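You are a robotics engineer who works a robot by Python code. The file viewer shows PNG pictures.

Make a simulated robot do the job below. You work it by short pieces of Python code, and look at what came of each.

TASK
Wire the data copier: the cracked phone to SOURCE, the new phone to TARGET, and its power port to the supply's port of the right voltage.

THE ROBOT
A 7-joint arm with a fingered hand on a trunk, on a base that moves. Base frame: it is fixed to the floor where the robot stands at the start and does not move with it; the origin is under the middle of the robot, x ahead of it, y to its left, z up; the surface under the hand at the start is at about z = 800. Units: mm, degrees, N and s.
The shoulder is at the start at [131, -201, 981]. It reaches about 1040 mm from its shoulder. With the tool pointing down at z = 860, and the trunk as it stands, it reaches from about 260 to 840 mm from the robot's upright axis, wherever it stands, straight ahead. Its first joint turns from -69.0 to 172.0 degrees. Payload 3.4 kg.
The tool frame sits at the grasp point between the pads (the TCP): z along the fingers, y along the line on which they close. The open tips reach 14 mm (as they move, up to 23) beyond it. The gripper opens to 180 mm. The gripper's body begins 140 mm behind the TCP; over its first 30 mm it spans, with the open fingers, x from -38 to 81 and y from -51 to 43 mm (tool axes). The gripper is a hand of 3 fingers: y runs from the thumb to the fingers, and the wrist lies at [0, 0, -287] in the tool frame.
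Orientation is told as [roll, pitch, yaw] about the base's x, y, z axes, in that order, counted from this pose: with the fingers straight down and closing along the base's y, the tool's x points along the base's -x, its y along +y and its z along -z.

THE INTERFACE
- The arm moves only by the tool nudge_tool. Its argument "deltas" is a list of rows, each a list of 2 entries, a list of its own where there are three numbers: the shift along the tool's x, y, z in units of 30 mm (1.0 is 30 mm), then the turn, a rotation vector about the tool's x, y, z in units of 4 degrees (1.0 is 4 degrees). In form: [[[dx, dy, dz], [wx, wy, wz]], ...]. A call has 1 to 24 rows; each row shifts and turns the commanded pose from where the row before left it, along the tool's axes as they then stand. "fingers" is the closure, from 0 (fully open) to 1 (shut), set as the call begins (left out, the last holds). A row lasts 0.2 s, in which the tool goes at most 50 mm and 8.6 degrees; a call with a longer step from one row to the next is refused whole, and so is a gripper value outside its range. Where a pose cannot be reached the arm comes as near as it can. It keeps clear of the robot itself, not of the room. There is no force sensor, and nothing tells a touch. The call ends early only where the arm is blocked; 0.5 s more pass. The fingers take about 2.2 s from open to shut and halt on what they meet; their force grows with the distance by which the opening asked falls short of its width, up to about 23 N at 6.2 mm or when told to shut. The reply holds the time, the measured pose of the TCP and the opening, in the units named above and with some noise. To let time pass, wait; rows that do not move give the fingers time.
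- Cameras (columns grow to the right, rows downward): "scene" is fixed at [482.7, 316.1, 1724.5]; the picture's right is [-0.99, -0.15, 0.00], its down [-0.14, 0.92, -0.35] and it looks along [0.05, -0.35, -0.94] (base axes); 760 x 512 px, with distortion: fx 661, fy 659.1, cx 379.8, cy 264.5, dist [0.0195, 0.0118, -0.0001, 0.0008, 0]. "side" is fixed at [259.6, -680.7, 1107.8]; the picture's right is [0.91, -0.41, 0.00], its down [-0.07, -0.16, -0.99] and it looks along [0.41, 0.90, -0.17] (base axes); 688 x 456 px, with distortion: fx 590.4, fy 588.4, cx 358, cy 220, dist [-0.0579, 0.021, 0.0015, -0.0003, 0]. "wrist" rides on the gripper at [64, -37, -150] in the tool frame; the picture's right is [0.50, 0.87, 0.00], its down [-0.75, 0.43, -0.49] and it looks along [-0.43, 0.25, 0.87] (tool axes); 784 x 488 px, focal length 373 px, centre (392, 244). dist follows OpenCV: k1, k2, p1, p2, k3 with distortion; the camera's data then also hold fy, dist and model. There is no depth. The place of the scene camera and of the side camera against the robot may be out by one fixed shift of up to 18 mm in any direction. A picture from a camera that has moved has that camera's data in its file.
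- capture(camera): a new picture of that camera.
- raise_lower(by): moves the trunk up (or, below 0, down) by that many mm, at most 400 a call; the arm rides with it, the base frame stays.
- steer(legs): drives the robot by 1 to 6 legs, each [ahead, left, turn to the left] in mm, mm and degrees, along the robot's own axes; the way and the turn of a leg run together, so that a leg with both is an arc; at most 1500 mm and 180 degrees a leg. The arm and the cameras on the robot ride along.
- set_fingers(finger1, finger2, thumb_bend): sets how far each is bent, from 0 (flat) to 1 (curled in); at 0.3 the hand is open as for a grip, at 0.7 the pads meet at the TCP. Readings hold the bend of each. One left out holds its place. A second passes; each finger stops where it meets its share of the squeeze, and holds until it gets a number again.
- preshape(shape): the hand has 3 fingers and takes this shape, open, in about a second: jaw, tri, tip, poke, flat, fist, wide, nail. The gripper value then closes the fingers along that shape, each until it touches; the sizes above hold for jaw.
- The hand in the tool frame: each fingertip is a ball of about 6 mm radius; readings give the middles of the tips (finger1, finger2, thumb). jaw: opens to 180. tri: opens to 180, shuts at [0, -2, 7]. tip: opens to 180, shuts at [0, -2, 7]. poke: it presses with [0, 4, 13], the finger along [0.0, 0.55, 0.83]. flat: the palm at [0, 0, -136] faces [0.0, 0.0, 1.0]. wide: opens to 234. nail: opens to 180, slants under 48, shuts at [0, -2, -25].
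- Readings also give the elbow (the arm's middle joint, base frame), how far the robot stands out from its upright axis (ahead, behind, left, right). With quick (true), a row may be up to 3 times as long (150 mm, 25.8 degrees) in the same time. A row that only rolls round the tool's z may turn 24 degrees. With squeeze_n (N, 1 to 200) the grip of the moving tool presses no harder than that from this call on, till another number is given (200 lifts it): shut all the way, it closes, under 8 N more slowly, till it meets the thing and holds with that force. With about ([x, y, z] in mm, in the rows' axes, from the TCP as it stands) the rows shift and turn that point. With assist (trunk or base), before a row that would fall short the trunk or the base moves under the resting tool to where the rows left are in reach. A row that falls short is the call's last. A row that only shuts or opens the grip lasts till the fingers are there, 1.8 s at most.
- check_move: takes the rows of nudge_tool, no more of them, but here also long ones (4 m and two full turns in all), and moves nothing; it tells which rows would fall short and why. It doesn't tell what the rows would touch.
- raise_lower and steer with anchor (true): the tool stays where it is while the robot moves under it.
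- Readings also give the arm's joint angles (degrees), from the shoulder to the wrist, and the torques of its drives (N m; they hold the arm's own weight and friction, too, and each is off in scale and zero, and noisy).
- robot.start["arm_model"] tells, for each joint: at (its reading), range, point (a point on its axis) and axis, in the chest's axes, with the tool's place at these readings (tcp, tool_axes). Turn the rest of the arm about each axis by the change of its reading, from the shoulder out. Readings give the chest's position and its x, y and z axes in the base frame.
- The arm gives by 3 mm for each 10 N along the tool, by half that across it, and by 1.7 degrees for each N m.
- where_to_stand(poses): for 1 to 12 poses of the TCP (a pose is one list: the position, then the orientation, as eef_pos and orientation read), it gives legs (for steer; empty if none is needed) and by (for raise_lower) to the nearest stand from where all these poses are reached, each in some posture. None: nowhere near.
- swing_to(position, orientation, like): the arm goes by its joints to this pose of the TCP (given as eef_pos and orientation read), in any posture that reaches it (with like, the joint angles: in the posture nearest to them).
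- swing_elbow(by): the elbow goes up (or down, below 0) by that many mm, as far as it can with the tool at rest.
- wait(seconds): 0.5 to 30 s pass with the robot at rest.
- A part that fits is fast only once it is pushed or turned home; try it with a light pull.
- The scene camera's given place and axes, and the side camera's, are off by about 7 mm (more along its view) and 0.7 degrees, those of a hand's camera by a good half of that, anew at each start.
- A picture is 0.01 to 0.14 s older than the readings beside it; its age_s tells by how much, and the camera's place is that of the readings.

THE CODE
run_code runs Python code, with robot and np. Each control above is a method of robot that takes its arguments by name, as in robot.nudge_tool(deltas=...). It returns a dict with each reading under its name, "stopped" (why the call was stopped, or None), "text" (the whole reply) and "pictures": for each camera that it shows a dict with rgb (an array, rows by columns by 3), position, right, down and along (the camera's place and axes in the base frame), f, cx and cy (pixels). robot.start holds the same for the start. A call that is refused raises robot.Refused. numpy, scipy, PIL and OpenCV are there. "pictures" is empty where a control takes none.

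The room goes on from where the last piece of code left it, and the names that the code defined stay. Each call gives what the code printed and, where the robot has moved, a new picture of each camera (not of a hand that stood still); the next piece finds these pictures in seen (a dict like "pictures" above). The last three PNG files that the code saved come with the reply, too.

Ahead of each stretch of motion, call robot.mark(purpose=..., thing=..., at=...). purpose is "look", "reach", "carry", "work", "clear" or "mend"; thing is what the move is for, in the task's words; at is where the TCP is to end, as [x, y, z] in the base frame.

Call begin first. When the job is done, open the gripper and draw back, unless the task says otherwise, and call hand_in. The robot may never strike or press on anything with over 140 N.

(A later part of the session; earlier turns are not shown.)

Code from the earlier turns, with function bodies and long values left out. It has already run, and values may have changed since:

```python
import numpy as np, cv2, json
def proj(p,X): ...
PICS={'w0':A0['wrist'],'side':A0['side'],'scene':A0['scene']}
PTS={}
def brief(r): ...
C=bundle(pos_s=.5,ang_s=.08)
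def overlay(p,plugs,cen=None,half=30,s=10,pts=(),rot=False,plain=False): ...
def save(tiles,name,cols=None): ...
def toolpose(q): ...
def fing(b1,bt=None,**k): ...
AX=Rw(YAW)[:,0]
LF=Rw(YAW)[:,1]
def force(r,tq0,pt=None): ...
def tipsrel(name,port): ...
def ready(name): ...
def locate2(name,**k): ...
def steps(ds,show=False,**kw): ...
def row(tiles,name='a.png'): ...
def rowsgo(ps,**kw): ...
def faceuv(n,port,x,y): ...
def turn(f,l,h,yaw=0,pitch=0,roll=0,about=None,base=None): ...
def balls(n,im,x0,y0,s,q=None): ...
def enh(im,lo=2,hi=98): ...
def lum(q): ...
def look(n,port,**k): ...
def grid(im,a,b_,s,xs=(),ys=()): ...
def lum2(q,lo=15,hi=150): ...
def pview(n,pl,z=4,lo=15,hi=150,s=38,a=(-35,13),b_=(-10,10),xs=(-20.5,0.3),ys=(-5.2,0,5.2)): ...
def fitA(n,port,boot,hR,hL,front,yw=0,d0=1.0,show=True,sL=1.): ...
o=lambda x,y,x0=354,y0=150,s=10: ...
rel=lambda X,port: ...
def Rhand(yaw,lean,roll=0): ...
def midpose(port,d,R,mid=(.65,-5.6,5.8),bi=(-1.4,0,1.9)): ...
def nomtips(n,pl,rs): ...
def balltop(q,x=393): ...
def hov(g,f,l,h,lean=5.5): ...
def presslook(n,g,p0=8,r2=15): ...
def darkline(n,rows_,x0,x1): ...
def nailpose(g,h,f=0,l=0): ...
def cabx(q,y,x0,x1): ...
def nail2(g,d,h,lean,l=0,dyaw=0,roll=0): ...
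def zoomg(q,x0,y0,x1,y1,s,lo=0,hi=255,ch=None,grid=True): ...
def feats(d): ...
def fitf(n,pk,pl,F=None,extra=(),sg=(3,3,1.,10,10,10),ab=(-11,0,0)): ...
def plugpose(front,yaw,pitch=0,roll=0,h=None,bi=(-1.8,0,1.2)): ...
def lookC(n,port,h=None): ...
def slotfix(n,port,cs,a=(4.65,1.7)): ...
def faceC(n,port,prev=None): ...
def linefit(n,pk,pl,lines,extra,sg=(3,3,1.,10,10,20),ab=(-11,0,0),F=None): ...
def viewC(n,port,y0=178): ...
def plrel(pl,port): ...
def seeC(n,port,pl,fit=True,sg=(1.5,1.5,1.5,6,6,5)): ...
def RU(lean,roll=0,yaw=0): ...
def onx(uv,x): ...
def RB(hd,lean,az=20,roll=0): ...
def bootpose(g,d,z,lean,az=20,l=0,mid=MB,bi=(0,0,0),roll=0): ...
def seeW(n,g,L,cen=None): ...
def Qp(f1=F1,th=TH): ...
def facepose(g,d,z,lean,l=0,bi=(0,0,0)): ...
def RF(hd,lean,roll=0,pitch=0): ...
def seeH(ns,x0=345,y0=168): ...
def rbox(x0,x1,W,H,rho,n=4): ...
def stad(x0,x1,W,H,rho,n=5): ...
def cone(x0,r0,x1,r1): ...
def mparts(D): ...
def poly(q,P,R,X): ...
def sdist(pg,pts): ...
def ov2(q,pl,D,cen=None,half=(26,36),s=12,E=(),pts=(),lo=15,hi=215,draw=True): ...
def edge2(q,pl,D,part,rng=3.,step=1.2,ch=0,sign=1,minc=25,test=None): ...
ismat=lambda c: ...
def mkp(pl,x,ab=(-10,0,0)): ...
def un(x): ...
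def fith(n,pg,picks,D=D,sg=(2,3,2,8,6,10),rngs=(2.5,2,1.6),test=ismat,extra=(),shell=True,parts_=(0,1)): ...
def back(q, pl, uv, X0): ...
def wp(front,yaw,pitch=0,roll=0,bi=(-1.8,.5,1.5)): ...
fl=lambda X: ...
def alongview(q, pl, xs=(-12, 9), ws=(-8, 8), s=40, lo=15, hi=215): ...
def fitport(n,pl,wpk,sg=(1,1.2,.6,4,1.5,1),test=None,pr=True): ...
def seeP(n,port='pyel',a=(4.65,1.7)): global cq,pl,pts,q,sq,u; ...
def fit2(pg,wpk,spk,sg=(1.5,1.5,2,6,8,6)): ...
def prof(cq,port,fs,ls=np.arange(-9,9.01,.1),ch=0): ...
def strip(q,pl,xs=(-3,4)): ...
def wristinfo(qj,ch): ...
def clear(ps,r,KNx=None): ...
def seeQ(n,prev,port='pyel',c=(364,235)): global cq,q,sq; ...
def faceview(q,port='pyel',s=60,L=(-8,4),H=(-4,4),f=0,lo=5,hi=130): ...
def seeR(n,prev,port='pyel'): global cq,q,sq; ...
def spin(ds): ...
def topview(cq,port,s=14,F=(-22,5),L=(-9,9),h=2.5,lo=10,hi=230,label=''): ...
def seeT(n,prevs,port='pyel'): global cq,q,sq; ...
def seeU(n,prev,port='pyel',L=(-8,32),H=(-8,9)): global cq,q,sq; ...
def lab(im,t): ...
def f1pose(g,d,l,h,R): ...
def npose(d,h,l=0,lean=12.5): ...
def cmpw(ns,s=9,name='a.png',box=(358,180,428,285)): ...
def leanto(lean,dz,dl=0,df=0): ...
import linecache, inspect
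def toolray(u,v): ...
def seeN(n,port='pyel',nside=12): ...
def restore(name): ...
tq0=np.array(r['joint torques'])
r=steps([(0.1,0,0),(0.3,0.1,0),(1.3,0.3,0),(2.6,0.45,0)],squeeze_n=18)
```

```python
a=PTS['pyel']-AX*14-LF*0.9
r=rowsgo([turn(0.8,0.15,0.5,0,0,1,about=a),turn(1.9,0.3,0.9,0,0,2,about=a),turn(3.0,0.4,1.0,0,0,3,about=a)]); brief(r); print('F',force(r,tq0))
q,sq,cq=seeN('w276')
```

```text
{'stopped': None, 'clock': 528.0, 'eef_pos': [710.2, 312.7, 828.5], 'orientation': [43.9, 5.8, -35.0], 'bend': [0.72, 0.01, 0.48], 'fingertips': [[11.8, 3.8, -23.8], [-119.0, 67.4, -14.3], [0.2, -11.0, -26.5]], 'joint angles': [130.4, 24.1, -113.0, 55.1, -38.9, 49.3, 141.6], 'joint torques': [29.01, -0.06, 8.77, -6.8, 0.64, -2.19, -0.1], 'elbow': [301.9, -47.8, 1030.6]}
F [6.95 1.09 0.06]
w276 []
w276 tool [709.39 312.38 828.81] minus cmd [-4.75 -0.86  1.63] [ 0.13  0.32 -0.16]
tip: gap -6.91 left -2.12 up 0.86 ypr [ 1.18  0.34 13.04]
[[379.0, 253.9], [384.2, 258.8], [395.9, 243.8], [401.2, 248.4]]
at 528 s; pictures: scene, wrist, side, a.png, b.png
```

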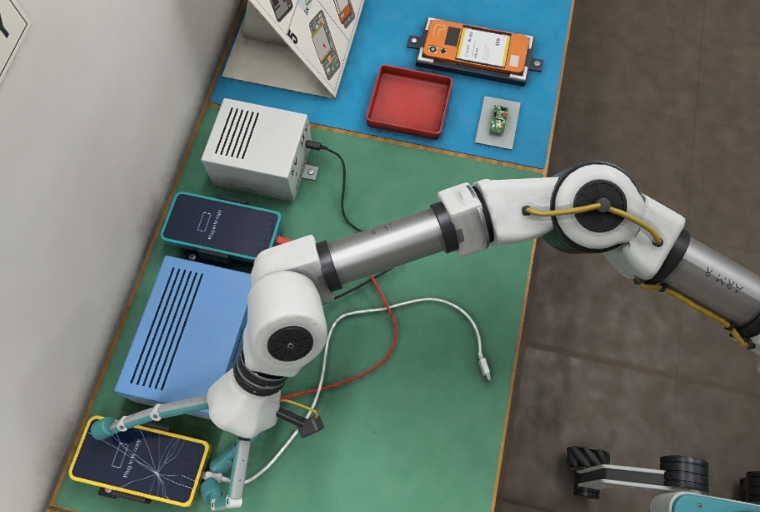

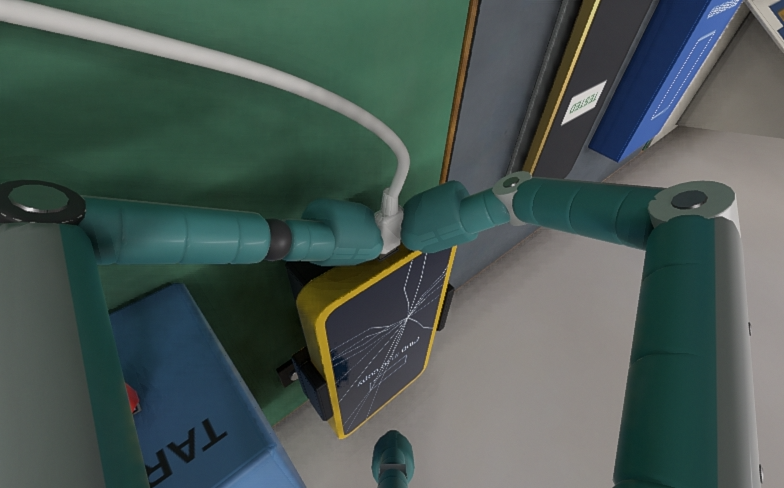

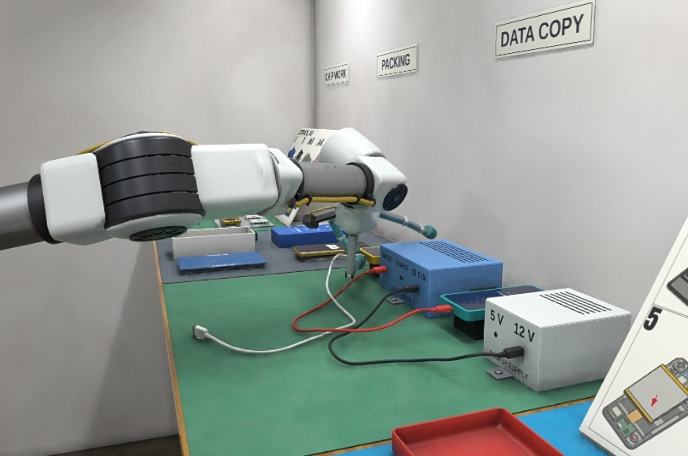

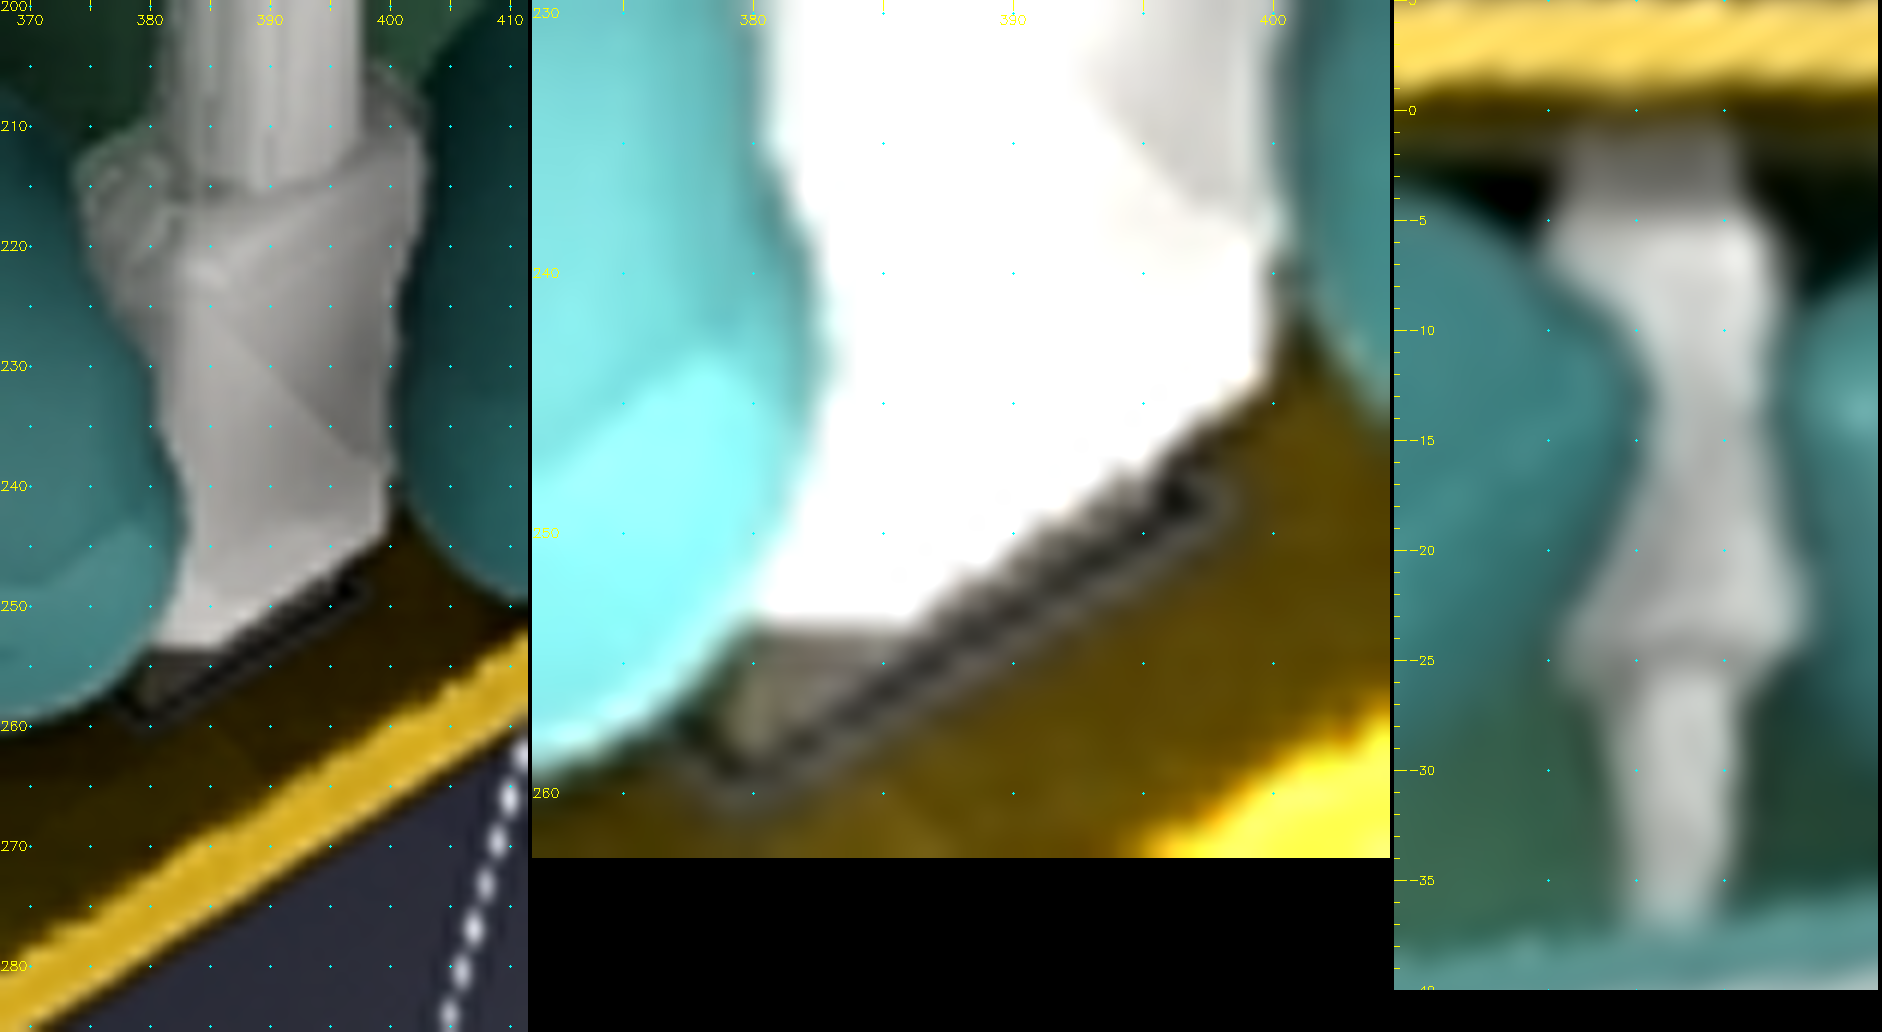

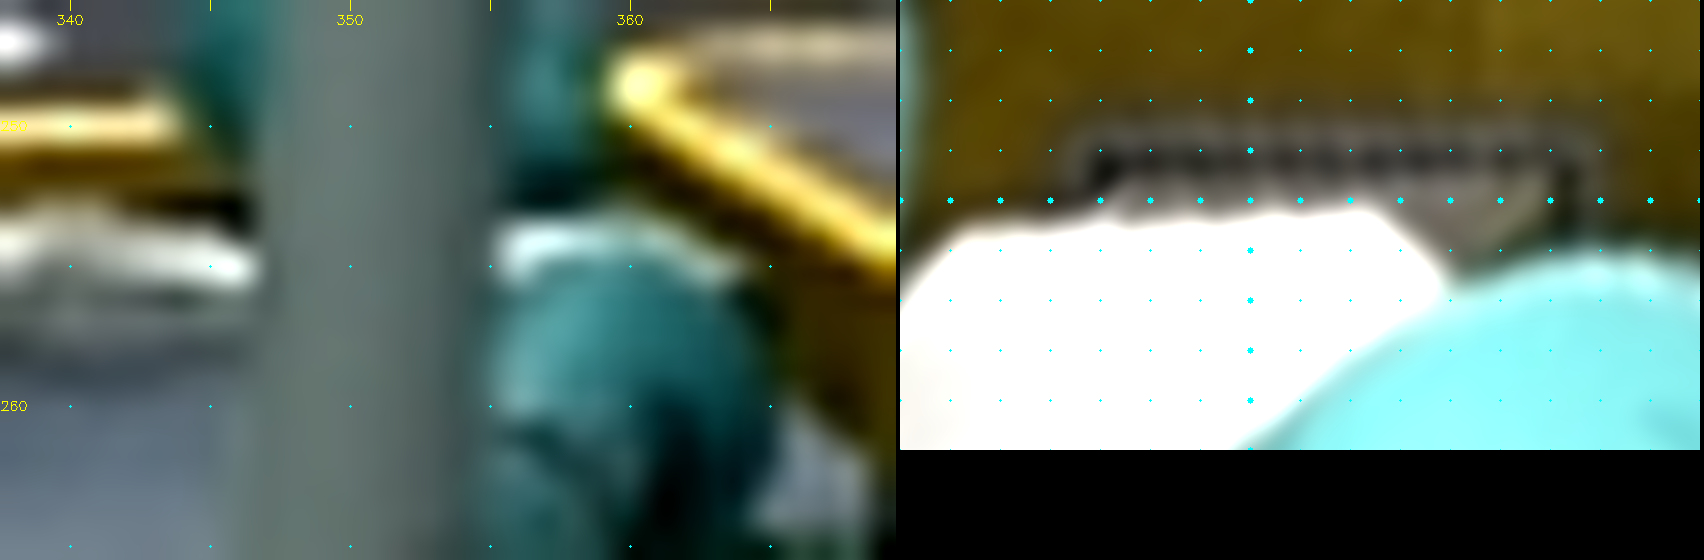

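```python
r=steps([(0.9,0.1,-0.2),(1.9,0.2,-0.4)]); brief(r); print('F',force(r,tq0))
q,sq,cq=seeN('w277')
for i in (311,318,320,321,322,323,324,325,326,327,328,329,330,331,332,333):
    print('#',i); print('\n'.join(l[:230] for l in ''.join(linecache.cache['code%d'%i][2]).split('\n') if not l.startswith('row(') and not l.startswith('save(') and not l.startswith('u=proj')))
```

```text
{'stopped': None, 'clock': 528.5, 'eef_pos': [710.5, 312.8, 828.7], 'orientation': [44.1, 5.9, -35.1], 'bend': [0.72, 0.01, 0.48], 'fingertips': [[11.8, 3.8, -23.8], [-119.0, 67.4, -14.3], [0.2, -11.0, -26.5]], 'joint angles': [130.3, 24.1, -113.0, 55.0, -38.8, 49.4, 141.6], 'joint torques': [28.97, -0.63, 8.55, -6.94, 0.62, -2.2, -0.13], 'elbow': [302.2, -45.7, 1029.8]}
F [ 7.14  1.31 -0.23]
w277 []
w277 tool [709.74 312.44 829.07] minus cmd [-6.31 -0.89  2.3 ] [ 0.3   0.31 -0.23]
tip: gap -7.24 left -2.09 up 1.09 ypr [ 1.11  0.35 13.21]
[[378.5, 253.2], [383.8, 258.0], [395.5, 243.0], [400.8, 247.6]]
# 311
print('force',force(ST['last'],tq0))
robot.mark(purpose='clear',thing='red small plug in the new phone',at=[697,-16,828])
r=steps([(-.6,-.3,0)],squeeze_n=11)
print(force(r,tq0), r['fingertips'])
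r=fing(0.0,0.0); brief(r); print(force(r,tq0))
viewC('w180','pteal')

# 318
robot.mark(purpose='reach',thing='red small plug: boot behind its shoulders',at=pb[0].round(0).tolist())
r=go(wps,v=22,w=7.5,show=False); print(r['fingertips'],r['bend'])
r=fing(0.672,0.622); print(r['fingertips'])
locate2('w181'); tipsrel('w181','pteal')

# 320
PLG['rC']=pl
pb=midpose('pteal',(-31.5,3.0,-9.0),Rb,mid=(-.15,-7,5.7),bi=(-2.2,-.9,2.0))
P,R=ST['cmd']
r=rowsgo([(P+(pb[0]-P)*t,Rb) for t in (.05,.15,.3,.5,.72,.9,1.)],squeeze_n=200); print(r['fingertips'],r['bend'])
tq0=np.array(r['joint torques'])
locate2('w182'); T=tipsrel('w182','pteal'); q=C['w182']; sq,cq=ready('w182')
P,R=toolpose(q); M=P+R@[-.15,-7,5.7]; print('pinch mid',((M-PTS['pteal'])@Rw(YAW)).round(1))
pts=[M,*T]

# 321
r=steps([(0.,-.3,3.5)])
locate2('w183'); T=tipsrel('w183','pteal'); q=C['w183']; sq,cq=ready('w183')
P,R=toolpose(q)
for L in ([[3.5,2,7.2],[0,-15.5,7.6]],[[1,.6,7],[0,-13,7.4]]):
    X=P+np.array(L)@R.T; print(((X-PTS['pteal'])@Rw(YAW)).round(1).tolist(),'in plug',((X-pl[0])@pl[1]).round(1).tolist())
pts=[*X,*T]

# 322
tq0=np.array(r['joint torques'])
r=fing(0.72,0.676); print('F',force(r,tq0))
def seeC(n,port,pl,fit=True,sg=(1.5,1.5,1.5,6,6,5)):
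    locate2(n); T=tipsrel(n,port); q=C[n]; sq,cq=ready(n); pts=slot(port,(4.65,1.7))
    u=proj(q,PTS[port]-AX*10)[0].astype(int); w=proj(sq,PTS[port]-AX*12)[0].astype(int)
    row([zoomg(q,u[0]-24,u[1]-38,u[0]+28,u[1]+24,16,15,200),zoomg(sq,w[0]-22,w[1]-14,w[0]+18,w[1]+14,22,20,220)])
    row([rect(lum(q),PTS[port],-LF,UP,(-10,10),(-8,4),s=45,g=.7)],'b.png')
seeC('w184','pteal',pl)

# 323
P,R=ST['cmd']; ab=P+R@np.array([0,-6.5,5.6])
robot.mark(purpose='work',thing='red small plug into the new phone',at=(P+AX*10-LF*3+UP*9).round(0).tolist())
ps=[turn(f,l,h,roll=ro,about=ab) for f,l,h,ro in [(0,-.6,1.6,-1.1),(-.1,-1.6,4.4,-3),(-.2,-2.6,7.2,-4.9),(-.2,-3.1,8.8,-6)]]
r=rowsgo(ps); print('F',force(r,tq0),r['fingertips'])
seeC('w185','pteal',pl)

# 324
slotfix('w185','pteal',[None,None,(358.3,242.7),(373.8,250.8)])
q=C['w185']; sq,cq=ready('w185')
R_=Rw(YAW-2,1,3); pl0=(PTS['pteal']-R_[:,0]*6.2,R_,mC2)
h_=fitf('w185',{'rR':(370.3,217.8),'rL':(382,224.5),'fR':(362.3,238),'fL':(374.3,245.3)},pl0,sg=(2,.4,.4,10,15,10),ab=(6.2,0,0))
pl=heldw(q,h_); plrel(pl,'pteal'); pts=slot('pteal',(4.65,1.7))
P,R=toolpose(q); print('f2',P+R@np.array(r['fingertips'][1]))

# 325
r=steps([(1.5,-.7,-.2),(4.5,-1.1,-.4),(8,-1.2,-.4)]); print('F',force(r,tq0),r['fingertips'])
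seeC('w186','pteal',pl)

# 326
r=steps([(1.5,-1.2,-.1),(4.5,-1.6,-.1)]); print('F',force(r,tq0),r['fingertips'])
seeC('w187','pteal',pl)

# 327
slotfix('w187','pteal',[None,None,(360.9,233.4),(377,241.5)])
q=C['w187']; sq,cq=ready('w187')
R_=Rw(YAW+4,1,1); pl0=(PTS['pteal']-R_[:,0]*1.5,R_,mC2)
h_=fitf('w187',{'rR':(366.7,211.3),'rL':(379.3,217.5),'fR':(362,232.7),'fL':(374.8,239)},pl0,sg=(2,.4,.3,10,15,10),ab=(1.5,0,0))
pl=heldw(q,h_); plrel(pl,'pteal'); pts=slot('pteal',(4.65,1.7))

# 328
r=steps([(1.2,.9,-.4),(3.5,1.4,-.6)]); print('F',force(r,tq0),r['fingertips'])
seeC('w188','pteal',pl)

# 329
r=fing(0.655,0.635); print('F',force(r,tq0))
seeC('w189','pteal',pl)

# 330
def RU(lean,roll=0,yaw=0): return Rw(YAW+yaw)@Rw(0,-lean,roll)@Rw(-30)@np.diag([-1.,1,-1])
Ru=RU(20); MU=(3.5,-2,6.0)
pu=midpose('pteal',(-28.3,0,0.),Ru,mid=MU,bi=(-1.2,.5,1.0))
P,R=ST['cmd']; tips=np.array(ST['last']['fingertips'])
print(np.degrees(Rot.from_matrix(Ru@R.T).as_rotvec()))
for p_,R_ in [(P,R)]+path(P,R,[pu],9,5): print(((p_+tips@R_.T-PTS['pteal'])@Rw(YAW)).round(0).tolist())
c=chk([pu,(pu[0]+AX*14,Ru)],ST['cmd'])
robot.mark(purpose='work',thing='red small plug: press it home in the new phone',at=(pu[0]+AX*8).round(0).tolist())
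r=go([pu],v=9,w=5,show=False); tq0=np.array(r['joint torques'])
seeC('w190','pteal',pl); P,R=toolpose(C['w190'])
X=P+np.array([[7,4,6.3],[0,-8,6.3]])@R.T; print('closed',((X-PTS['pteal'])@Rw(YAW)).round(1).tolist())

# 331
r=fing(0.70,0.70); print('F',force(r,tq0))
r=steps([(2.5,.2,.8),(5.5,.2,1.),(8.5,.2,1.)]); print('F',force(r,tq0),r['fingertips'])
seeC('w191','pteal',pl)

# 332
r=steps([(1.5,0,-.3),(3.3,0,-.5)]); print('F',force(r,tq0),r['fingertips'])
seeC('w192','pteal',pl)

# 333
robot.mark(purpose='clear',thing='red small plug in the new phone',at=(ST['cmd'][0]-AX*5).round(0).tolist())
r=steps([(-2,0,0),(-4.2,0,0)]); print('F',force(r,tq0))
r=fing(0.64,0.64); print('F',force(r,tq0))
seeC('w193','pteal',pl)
at 529 s; pictures: scene, wrist, side, a.png, b.png
```

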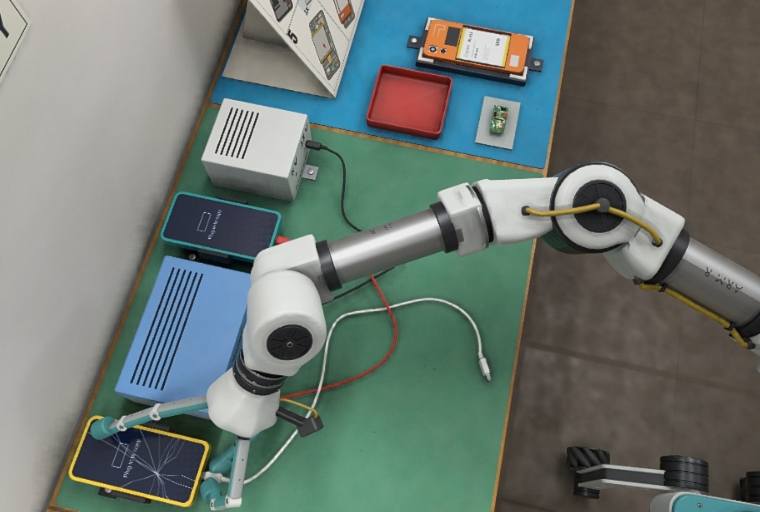

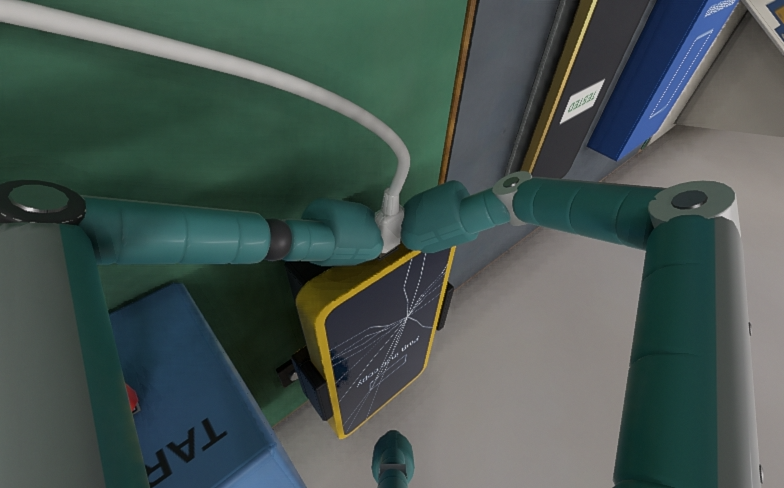

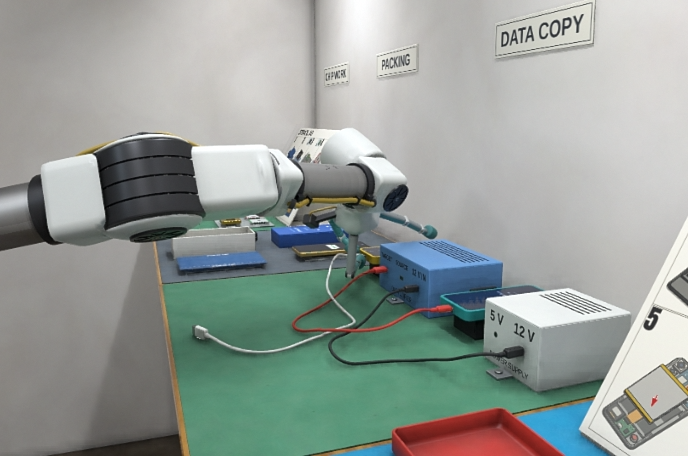

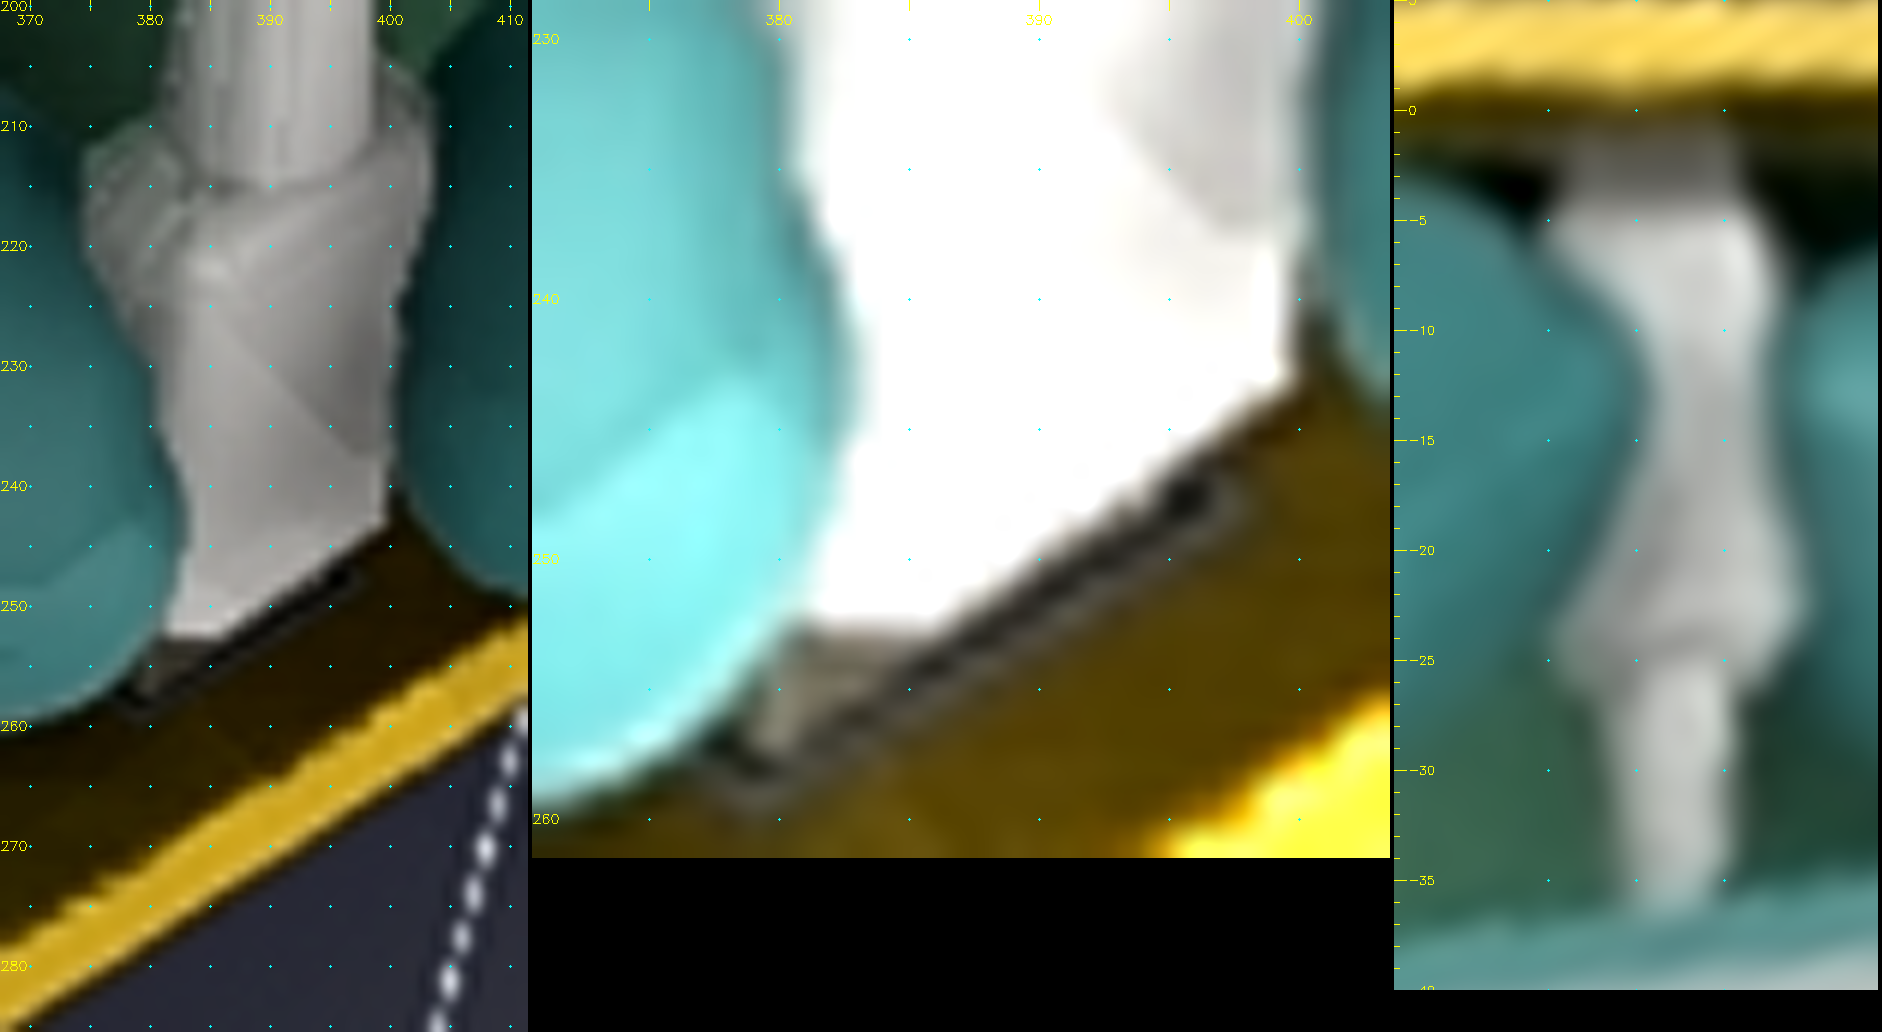

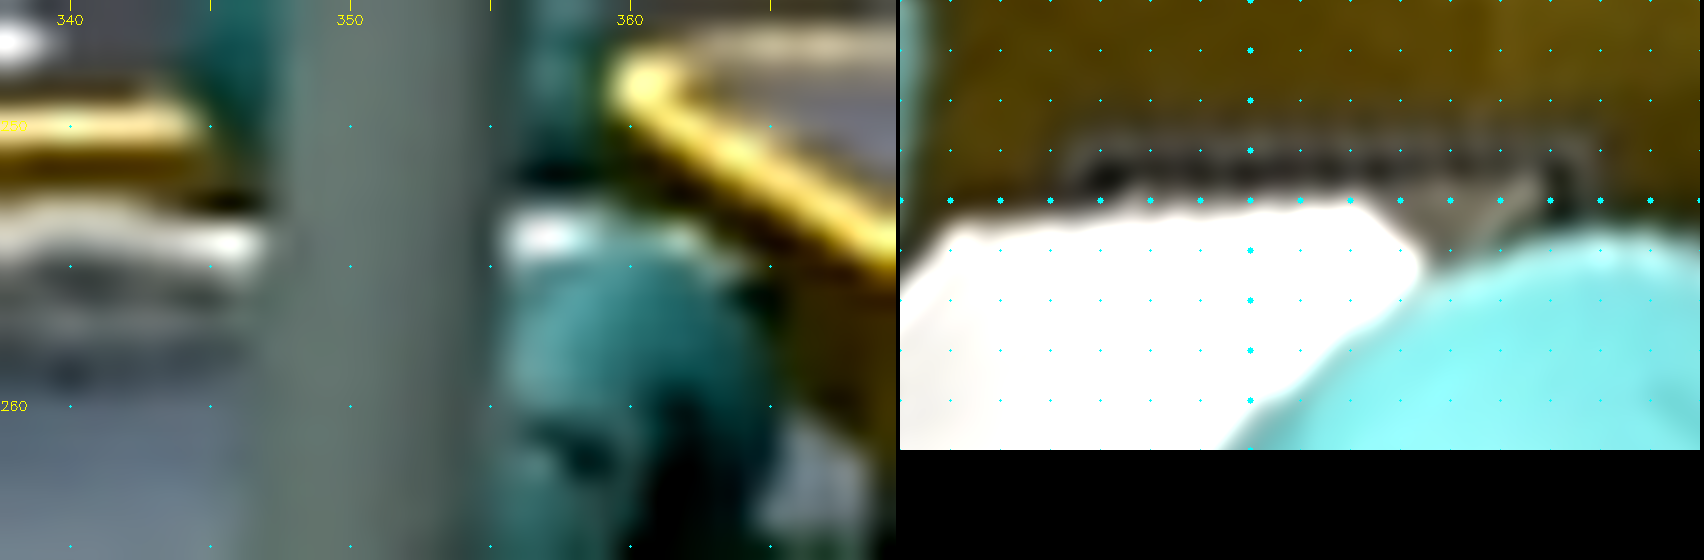

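```python
save([lab(cv2.resize(C[n]['rgb'],None,fx=.82,fy=.82),n) for n in ('w179','w180','w181','w277')],'a.png',2)
P,R=toolpose(C['w277']); K=P+R@[0,-80,-86]; print('knuckle',K.round(0),proj(sq,K))
row([overlay(sq,[],cen=(355,272),half=(40,28),s=16,pts=[K])],'b.png')
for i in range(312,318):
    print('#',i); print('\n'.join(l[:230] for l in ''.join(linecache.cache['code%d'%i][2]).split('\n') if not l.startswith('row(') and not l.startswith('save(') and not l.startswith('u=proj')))
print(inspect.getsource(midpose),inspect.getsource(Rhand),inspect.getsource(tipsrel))
print({n:PICS[n]['tips'].tolist() for n in ('w180','w181','w182','w184','w186','w187','w190','w191','w192')})
```

```text
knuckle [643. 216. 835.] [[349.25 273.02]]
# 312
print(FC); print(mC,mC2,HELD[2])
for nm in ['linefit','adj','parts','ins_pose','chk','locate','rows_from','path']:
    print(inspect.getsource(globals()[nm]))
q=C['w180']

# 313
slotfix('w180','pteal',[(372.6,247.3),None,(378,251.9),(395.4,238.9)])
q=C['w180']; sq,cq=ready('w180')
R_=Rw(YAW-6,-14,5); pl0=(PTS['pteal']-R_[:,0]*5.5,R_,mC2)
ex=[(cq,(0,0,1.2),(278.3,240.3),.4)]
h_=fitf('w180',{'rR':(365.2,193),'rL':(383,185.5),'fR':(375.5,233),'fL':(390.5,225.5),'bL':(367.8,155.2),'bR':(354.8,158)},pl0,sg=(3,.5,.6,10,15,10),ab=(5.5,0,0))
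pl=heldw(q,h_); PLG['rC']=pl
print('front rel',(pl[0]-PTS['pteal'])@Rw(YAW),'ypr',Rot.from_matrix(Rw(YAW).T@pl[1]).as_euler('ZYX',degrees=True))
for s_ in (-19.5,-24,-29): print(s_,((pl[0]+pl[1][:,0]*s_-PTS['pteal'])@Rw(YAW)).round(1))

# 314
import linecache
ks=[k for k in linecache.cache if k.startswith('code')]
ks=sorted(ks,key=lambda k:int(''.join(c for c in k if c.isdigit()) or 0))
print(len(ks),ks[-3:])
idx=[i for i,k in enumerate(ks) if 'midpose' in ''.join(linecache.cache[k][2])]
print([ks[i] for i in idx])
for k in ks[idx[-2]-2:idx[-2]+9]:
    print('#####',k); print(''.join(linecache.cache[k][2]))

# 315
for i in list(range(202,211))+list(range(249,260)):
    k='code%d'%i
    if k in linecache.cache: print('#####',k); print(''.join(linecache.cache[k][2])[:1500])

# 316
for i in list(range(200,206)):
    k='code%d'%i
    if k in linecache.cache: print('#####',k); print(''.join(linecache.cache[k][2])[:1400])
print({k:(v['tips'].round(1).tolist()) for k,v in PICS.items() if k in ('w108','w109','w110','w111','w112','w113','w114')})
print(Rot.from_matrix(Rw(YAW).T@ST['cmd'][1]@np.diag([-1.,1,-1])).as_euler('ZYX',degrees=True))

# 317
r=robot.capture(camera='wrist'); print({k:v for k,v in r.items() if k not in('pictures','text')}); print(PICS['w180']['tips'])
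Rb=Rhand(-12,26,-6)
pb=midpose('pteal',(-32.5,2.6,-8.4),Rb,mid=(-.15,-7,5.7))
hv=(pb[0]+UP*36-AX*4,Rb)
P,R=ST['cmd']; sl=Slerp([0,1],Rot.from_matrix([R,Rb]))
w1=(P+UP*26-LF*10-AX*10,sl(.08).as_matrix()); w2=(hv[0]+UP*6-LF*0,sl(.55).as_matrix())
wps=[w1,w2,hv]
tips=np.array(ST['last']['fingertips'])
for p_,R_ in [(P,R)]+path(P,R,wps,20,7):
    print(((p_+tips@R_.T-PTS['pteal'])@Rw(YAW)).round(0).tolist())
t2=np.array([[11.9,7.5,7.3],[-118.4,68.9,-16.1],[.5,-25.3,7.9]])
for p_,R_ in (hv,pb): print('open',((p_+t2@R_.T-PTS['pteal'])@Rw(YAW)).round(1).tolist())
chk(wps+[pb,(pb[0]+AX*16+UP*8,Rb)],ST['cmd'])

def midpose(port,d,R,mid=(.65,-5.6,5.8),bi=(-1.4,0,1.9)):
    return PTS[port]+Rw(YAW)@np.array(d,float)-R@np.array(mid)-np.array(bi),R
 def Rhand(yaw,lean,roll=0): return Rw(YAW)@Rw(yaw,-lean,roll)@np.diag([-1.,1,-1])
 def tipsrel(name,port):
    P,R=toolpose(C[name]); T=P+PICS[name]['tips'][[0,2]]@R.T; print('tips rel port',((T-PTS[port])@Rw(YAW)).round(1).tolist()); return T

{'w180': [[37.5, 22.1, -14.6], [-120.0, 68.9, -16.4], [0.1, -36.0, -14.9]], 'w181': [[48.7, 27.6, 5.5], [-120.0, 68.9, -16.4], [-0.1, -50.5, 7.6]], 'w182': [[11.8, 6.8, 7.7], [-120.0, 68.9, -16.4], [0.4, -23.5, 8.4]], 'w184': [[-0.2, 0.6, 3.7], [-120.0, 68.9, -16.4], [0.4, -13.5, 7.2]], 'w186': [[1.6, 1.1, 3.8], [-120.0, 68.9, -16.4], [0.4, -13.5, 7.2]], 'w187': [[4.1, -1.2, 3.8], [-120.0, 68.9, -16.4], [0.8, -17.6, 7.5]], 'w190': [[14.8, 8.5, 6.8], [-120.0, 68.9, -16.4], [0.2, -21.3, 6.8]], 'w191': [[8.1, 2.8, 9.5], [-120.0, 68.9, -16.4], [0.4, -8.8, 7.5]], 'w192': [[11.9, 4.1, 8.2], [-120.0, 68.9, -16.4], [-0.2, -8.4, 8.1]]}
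at 529 s; pictures: a.png, b.png
```

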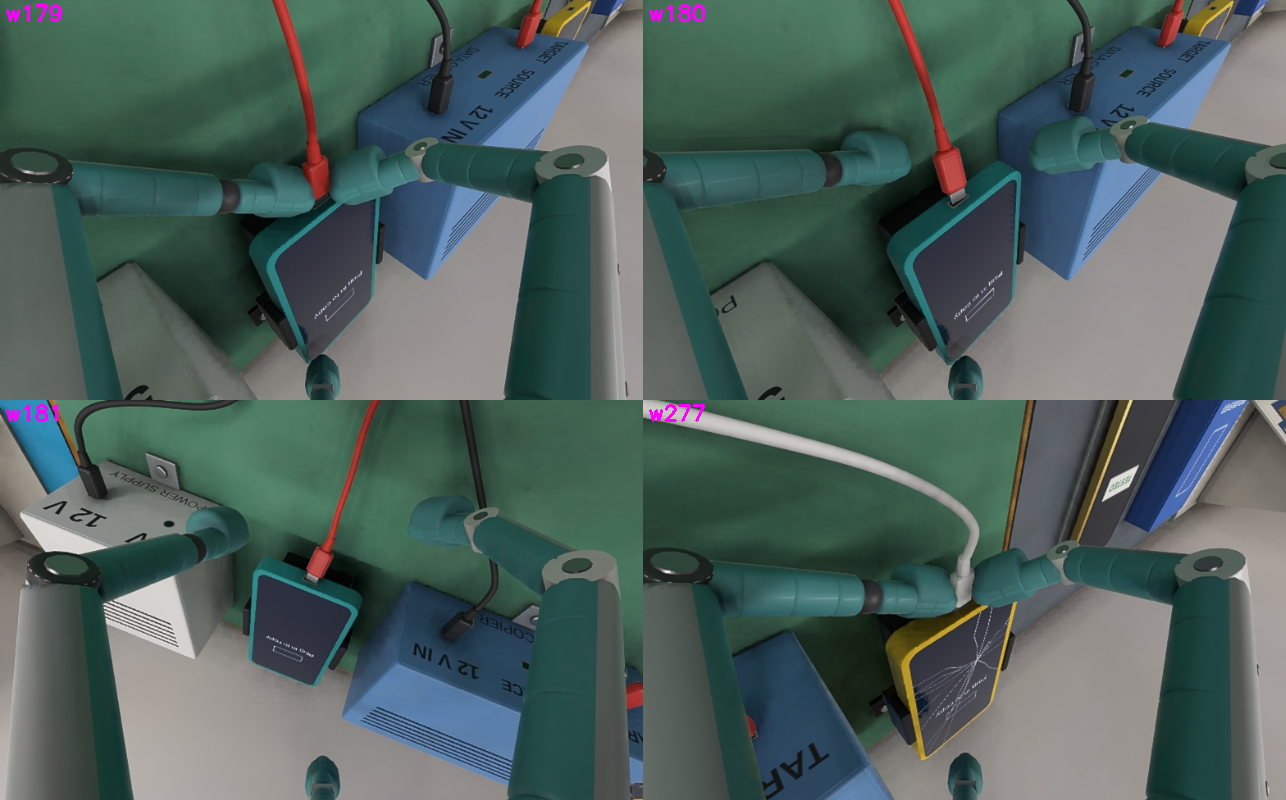

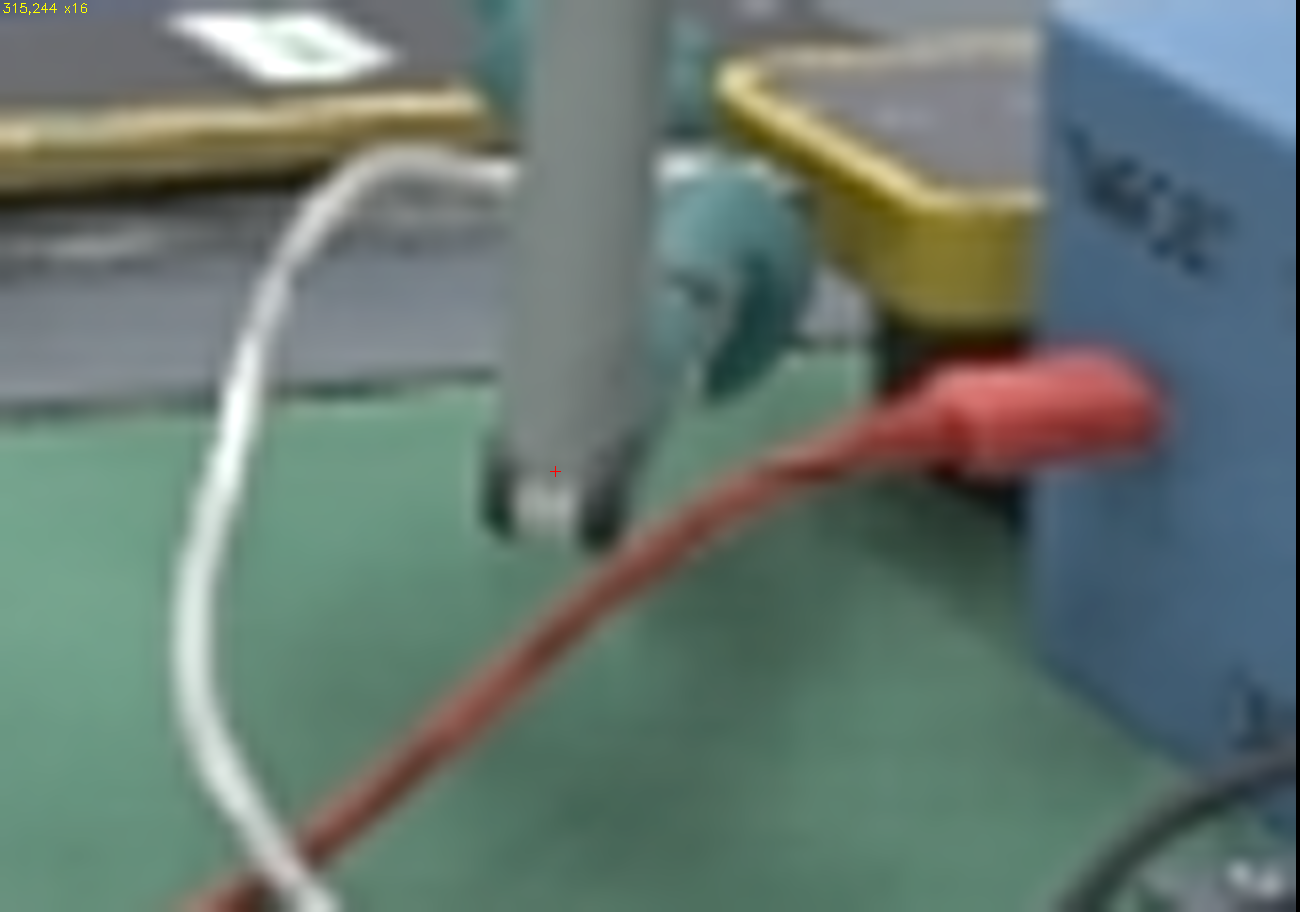

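```python
robot.mark(purpose='clear',thing='small plug of the white cable in the cracked phone',at=[709,312,828])
r=steps([(-1.2,0,-0.2),(-2.6,0,-0.4)],squeeze_n=11)
print(force(r,tq0), r['fingertips'],r['eef_pos'])
r=fing(0.0,0.0); brief(r); print(force(r,tq0))
locate2('w278'); q=C['w278']; sq,cq=ready('w278')
u=proj(sq,PTS['pyel'])[0].astype(int)
row([zoomg(q,346,160,420,270,9,15,240),topview(cq,'pyel',s=16,F=(-55,5),L=(-14,14)),zoomg(sq,u[0]-30,u[1]-12,u[0]+8,u[1]+18,20,40,220)])
```

```text
[ 4.9   1.12 -1.16] [[11.3, 4.6, -24.1], [-120.0, 69.0, -14.6], [-0.6, -10.3, -27.4]] [710.4, 313.1, 828.3]
bend [0.55, 0.0, 0.48] tips [[37.7, 22.1, -14.9], [-0.3, -35.9, -15.0]] centres 69.34 tq [28.31, -0.39, 8.11, -3.69, 0.85, -0.33, -0.01] None
{'stopped': None, 'clock': 530.5, 'eef_pos': [712.3, 313.5, 828.1], 'orientation': [44.1, 5.9, -35.0], 'bend': [0.55, 0.0, 0.48], 'fingertips': [[37.7, 22.1, -14.9], [-120.0, 69.0, -14.6], [-0.3, -35.9, -15.0]], 'joint angles': [130.2, 24.0, -112.9, 54.8, -38.7, 49.4, 141.4], 'joint torques': [28.31, -0.39, 8.11, -3.69, 0.85, -0.33, -0.01], 'elbow': [300.6, -44.5, 1027.6]}
[-0.   -0.18 -0.34]
w278 []
w278 tool [712.38 313.98 828.02] minus cmd [-1.08  0.5   1.64] [ 0.31  0.32 -0.14]
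at 531 s; pictures: scene, wrist, side, a.png
```

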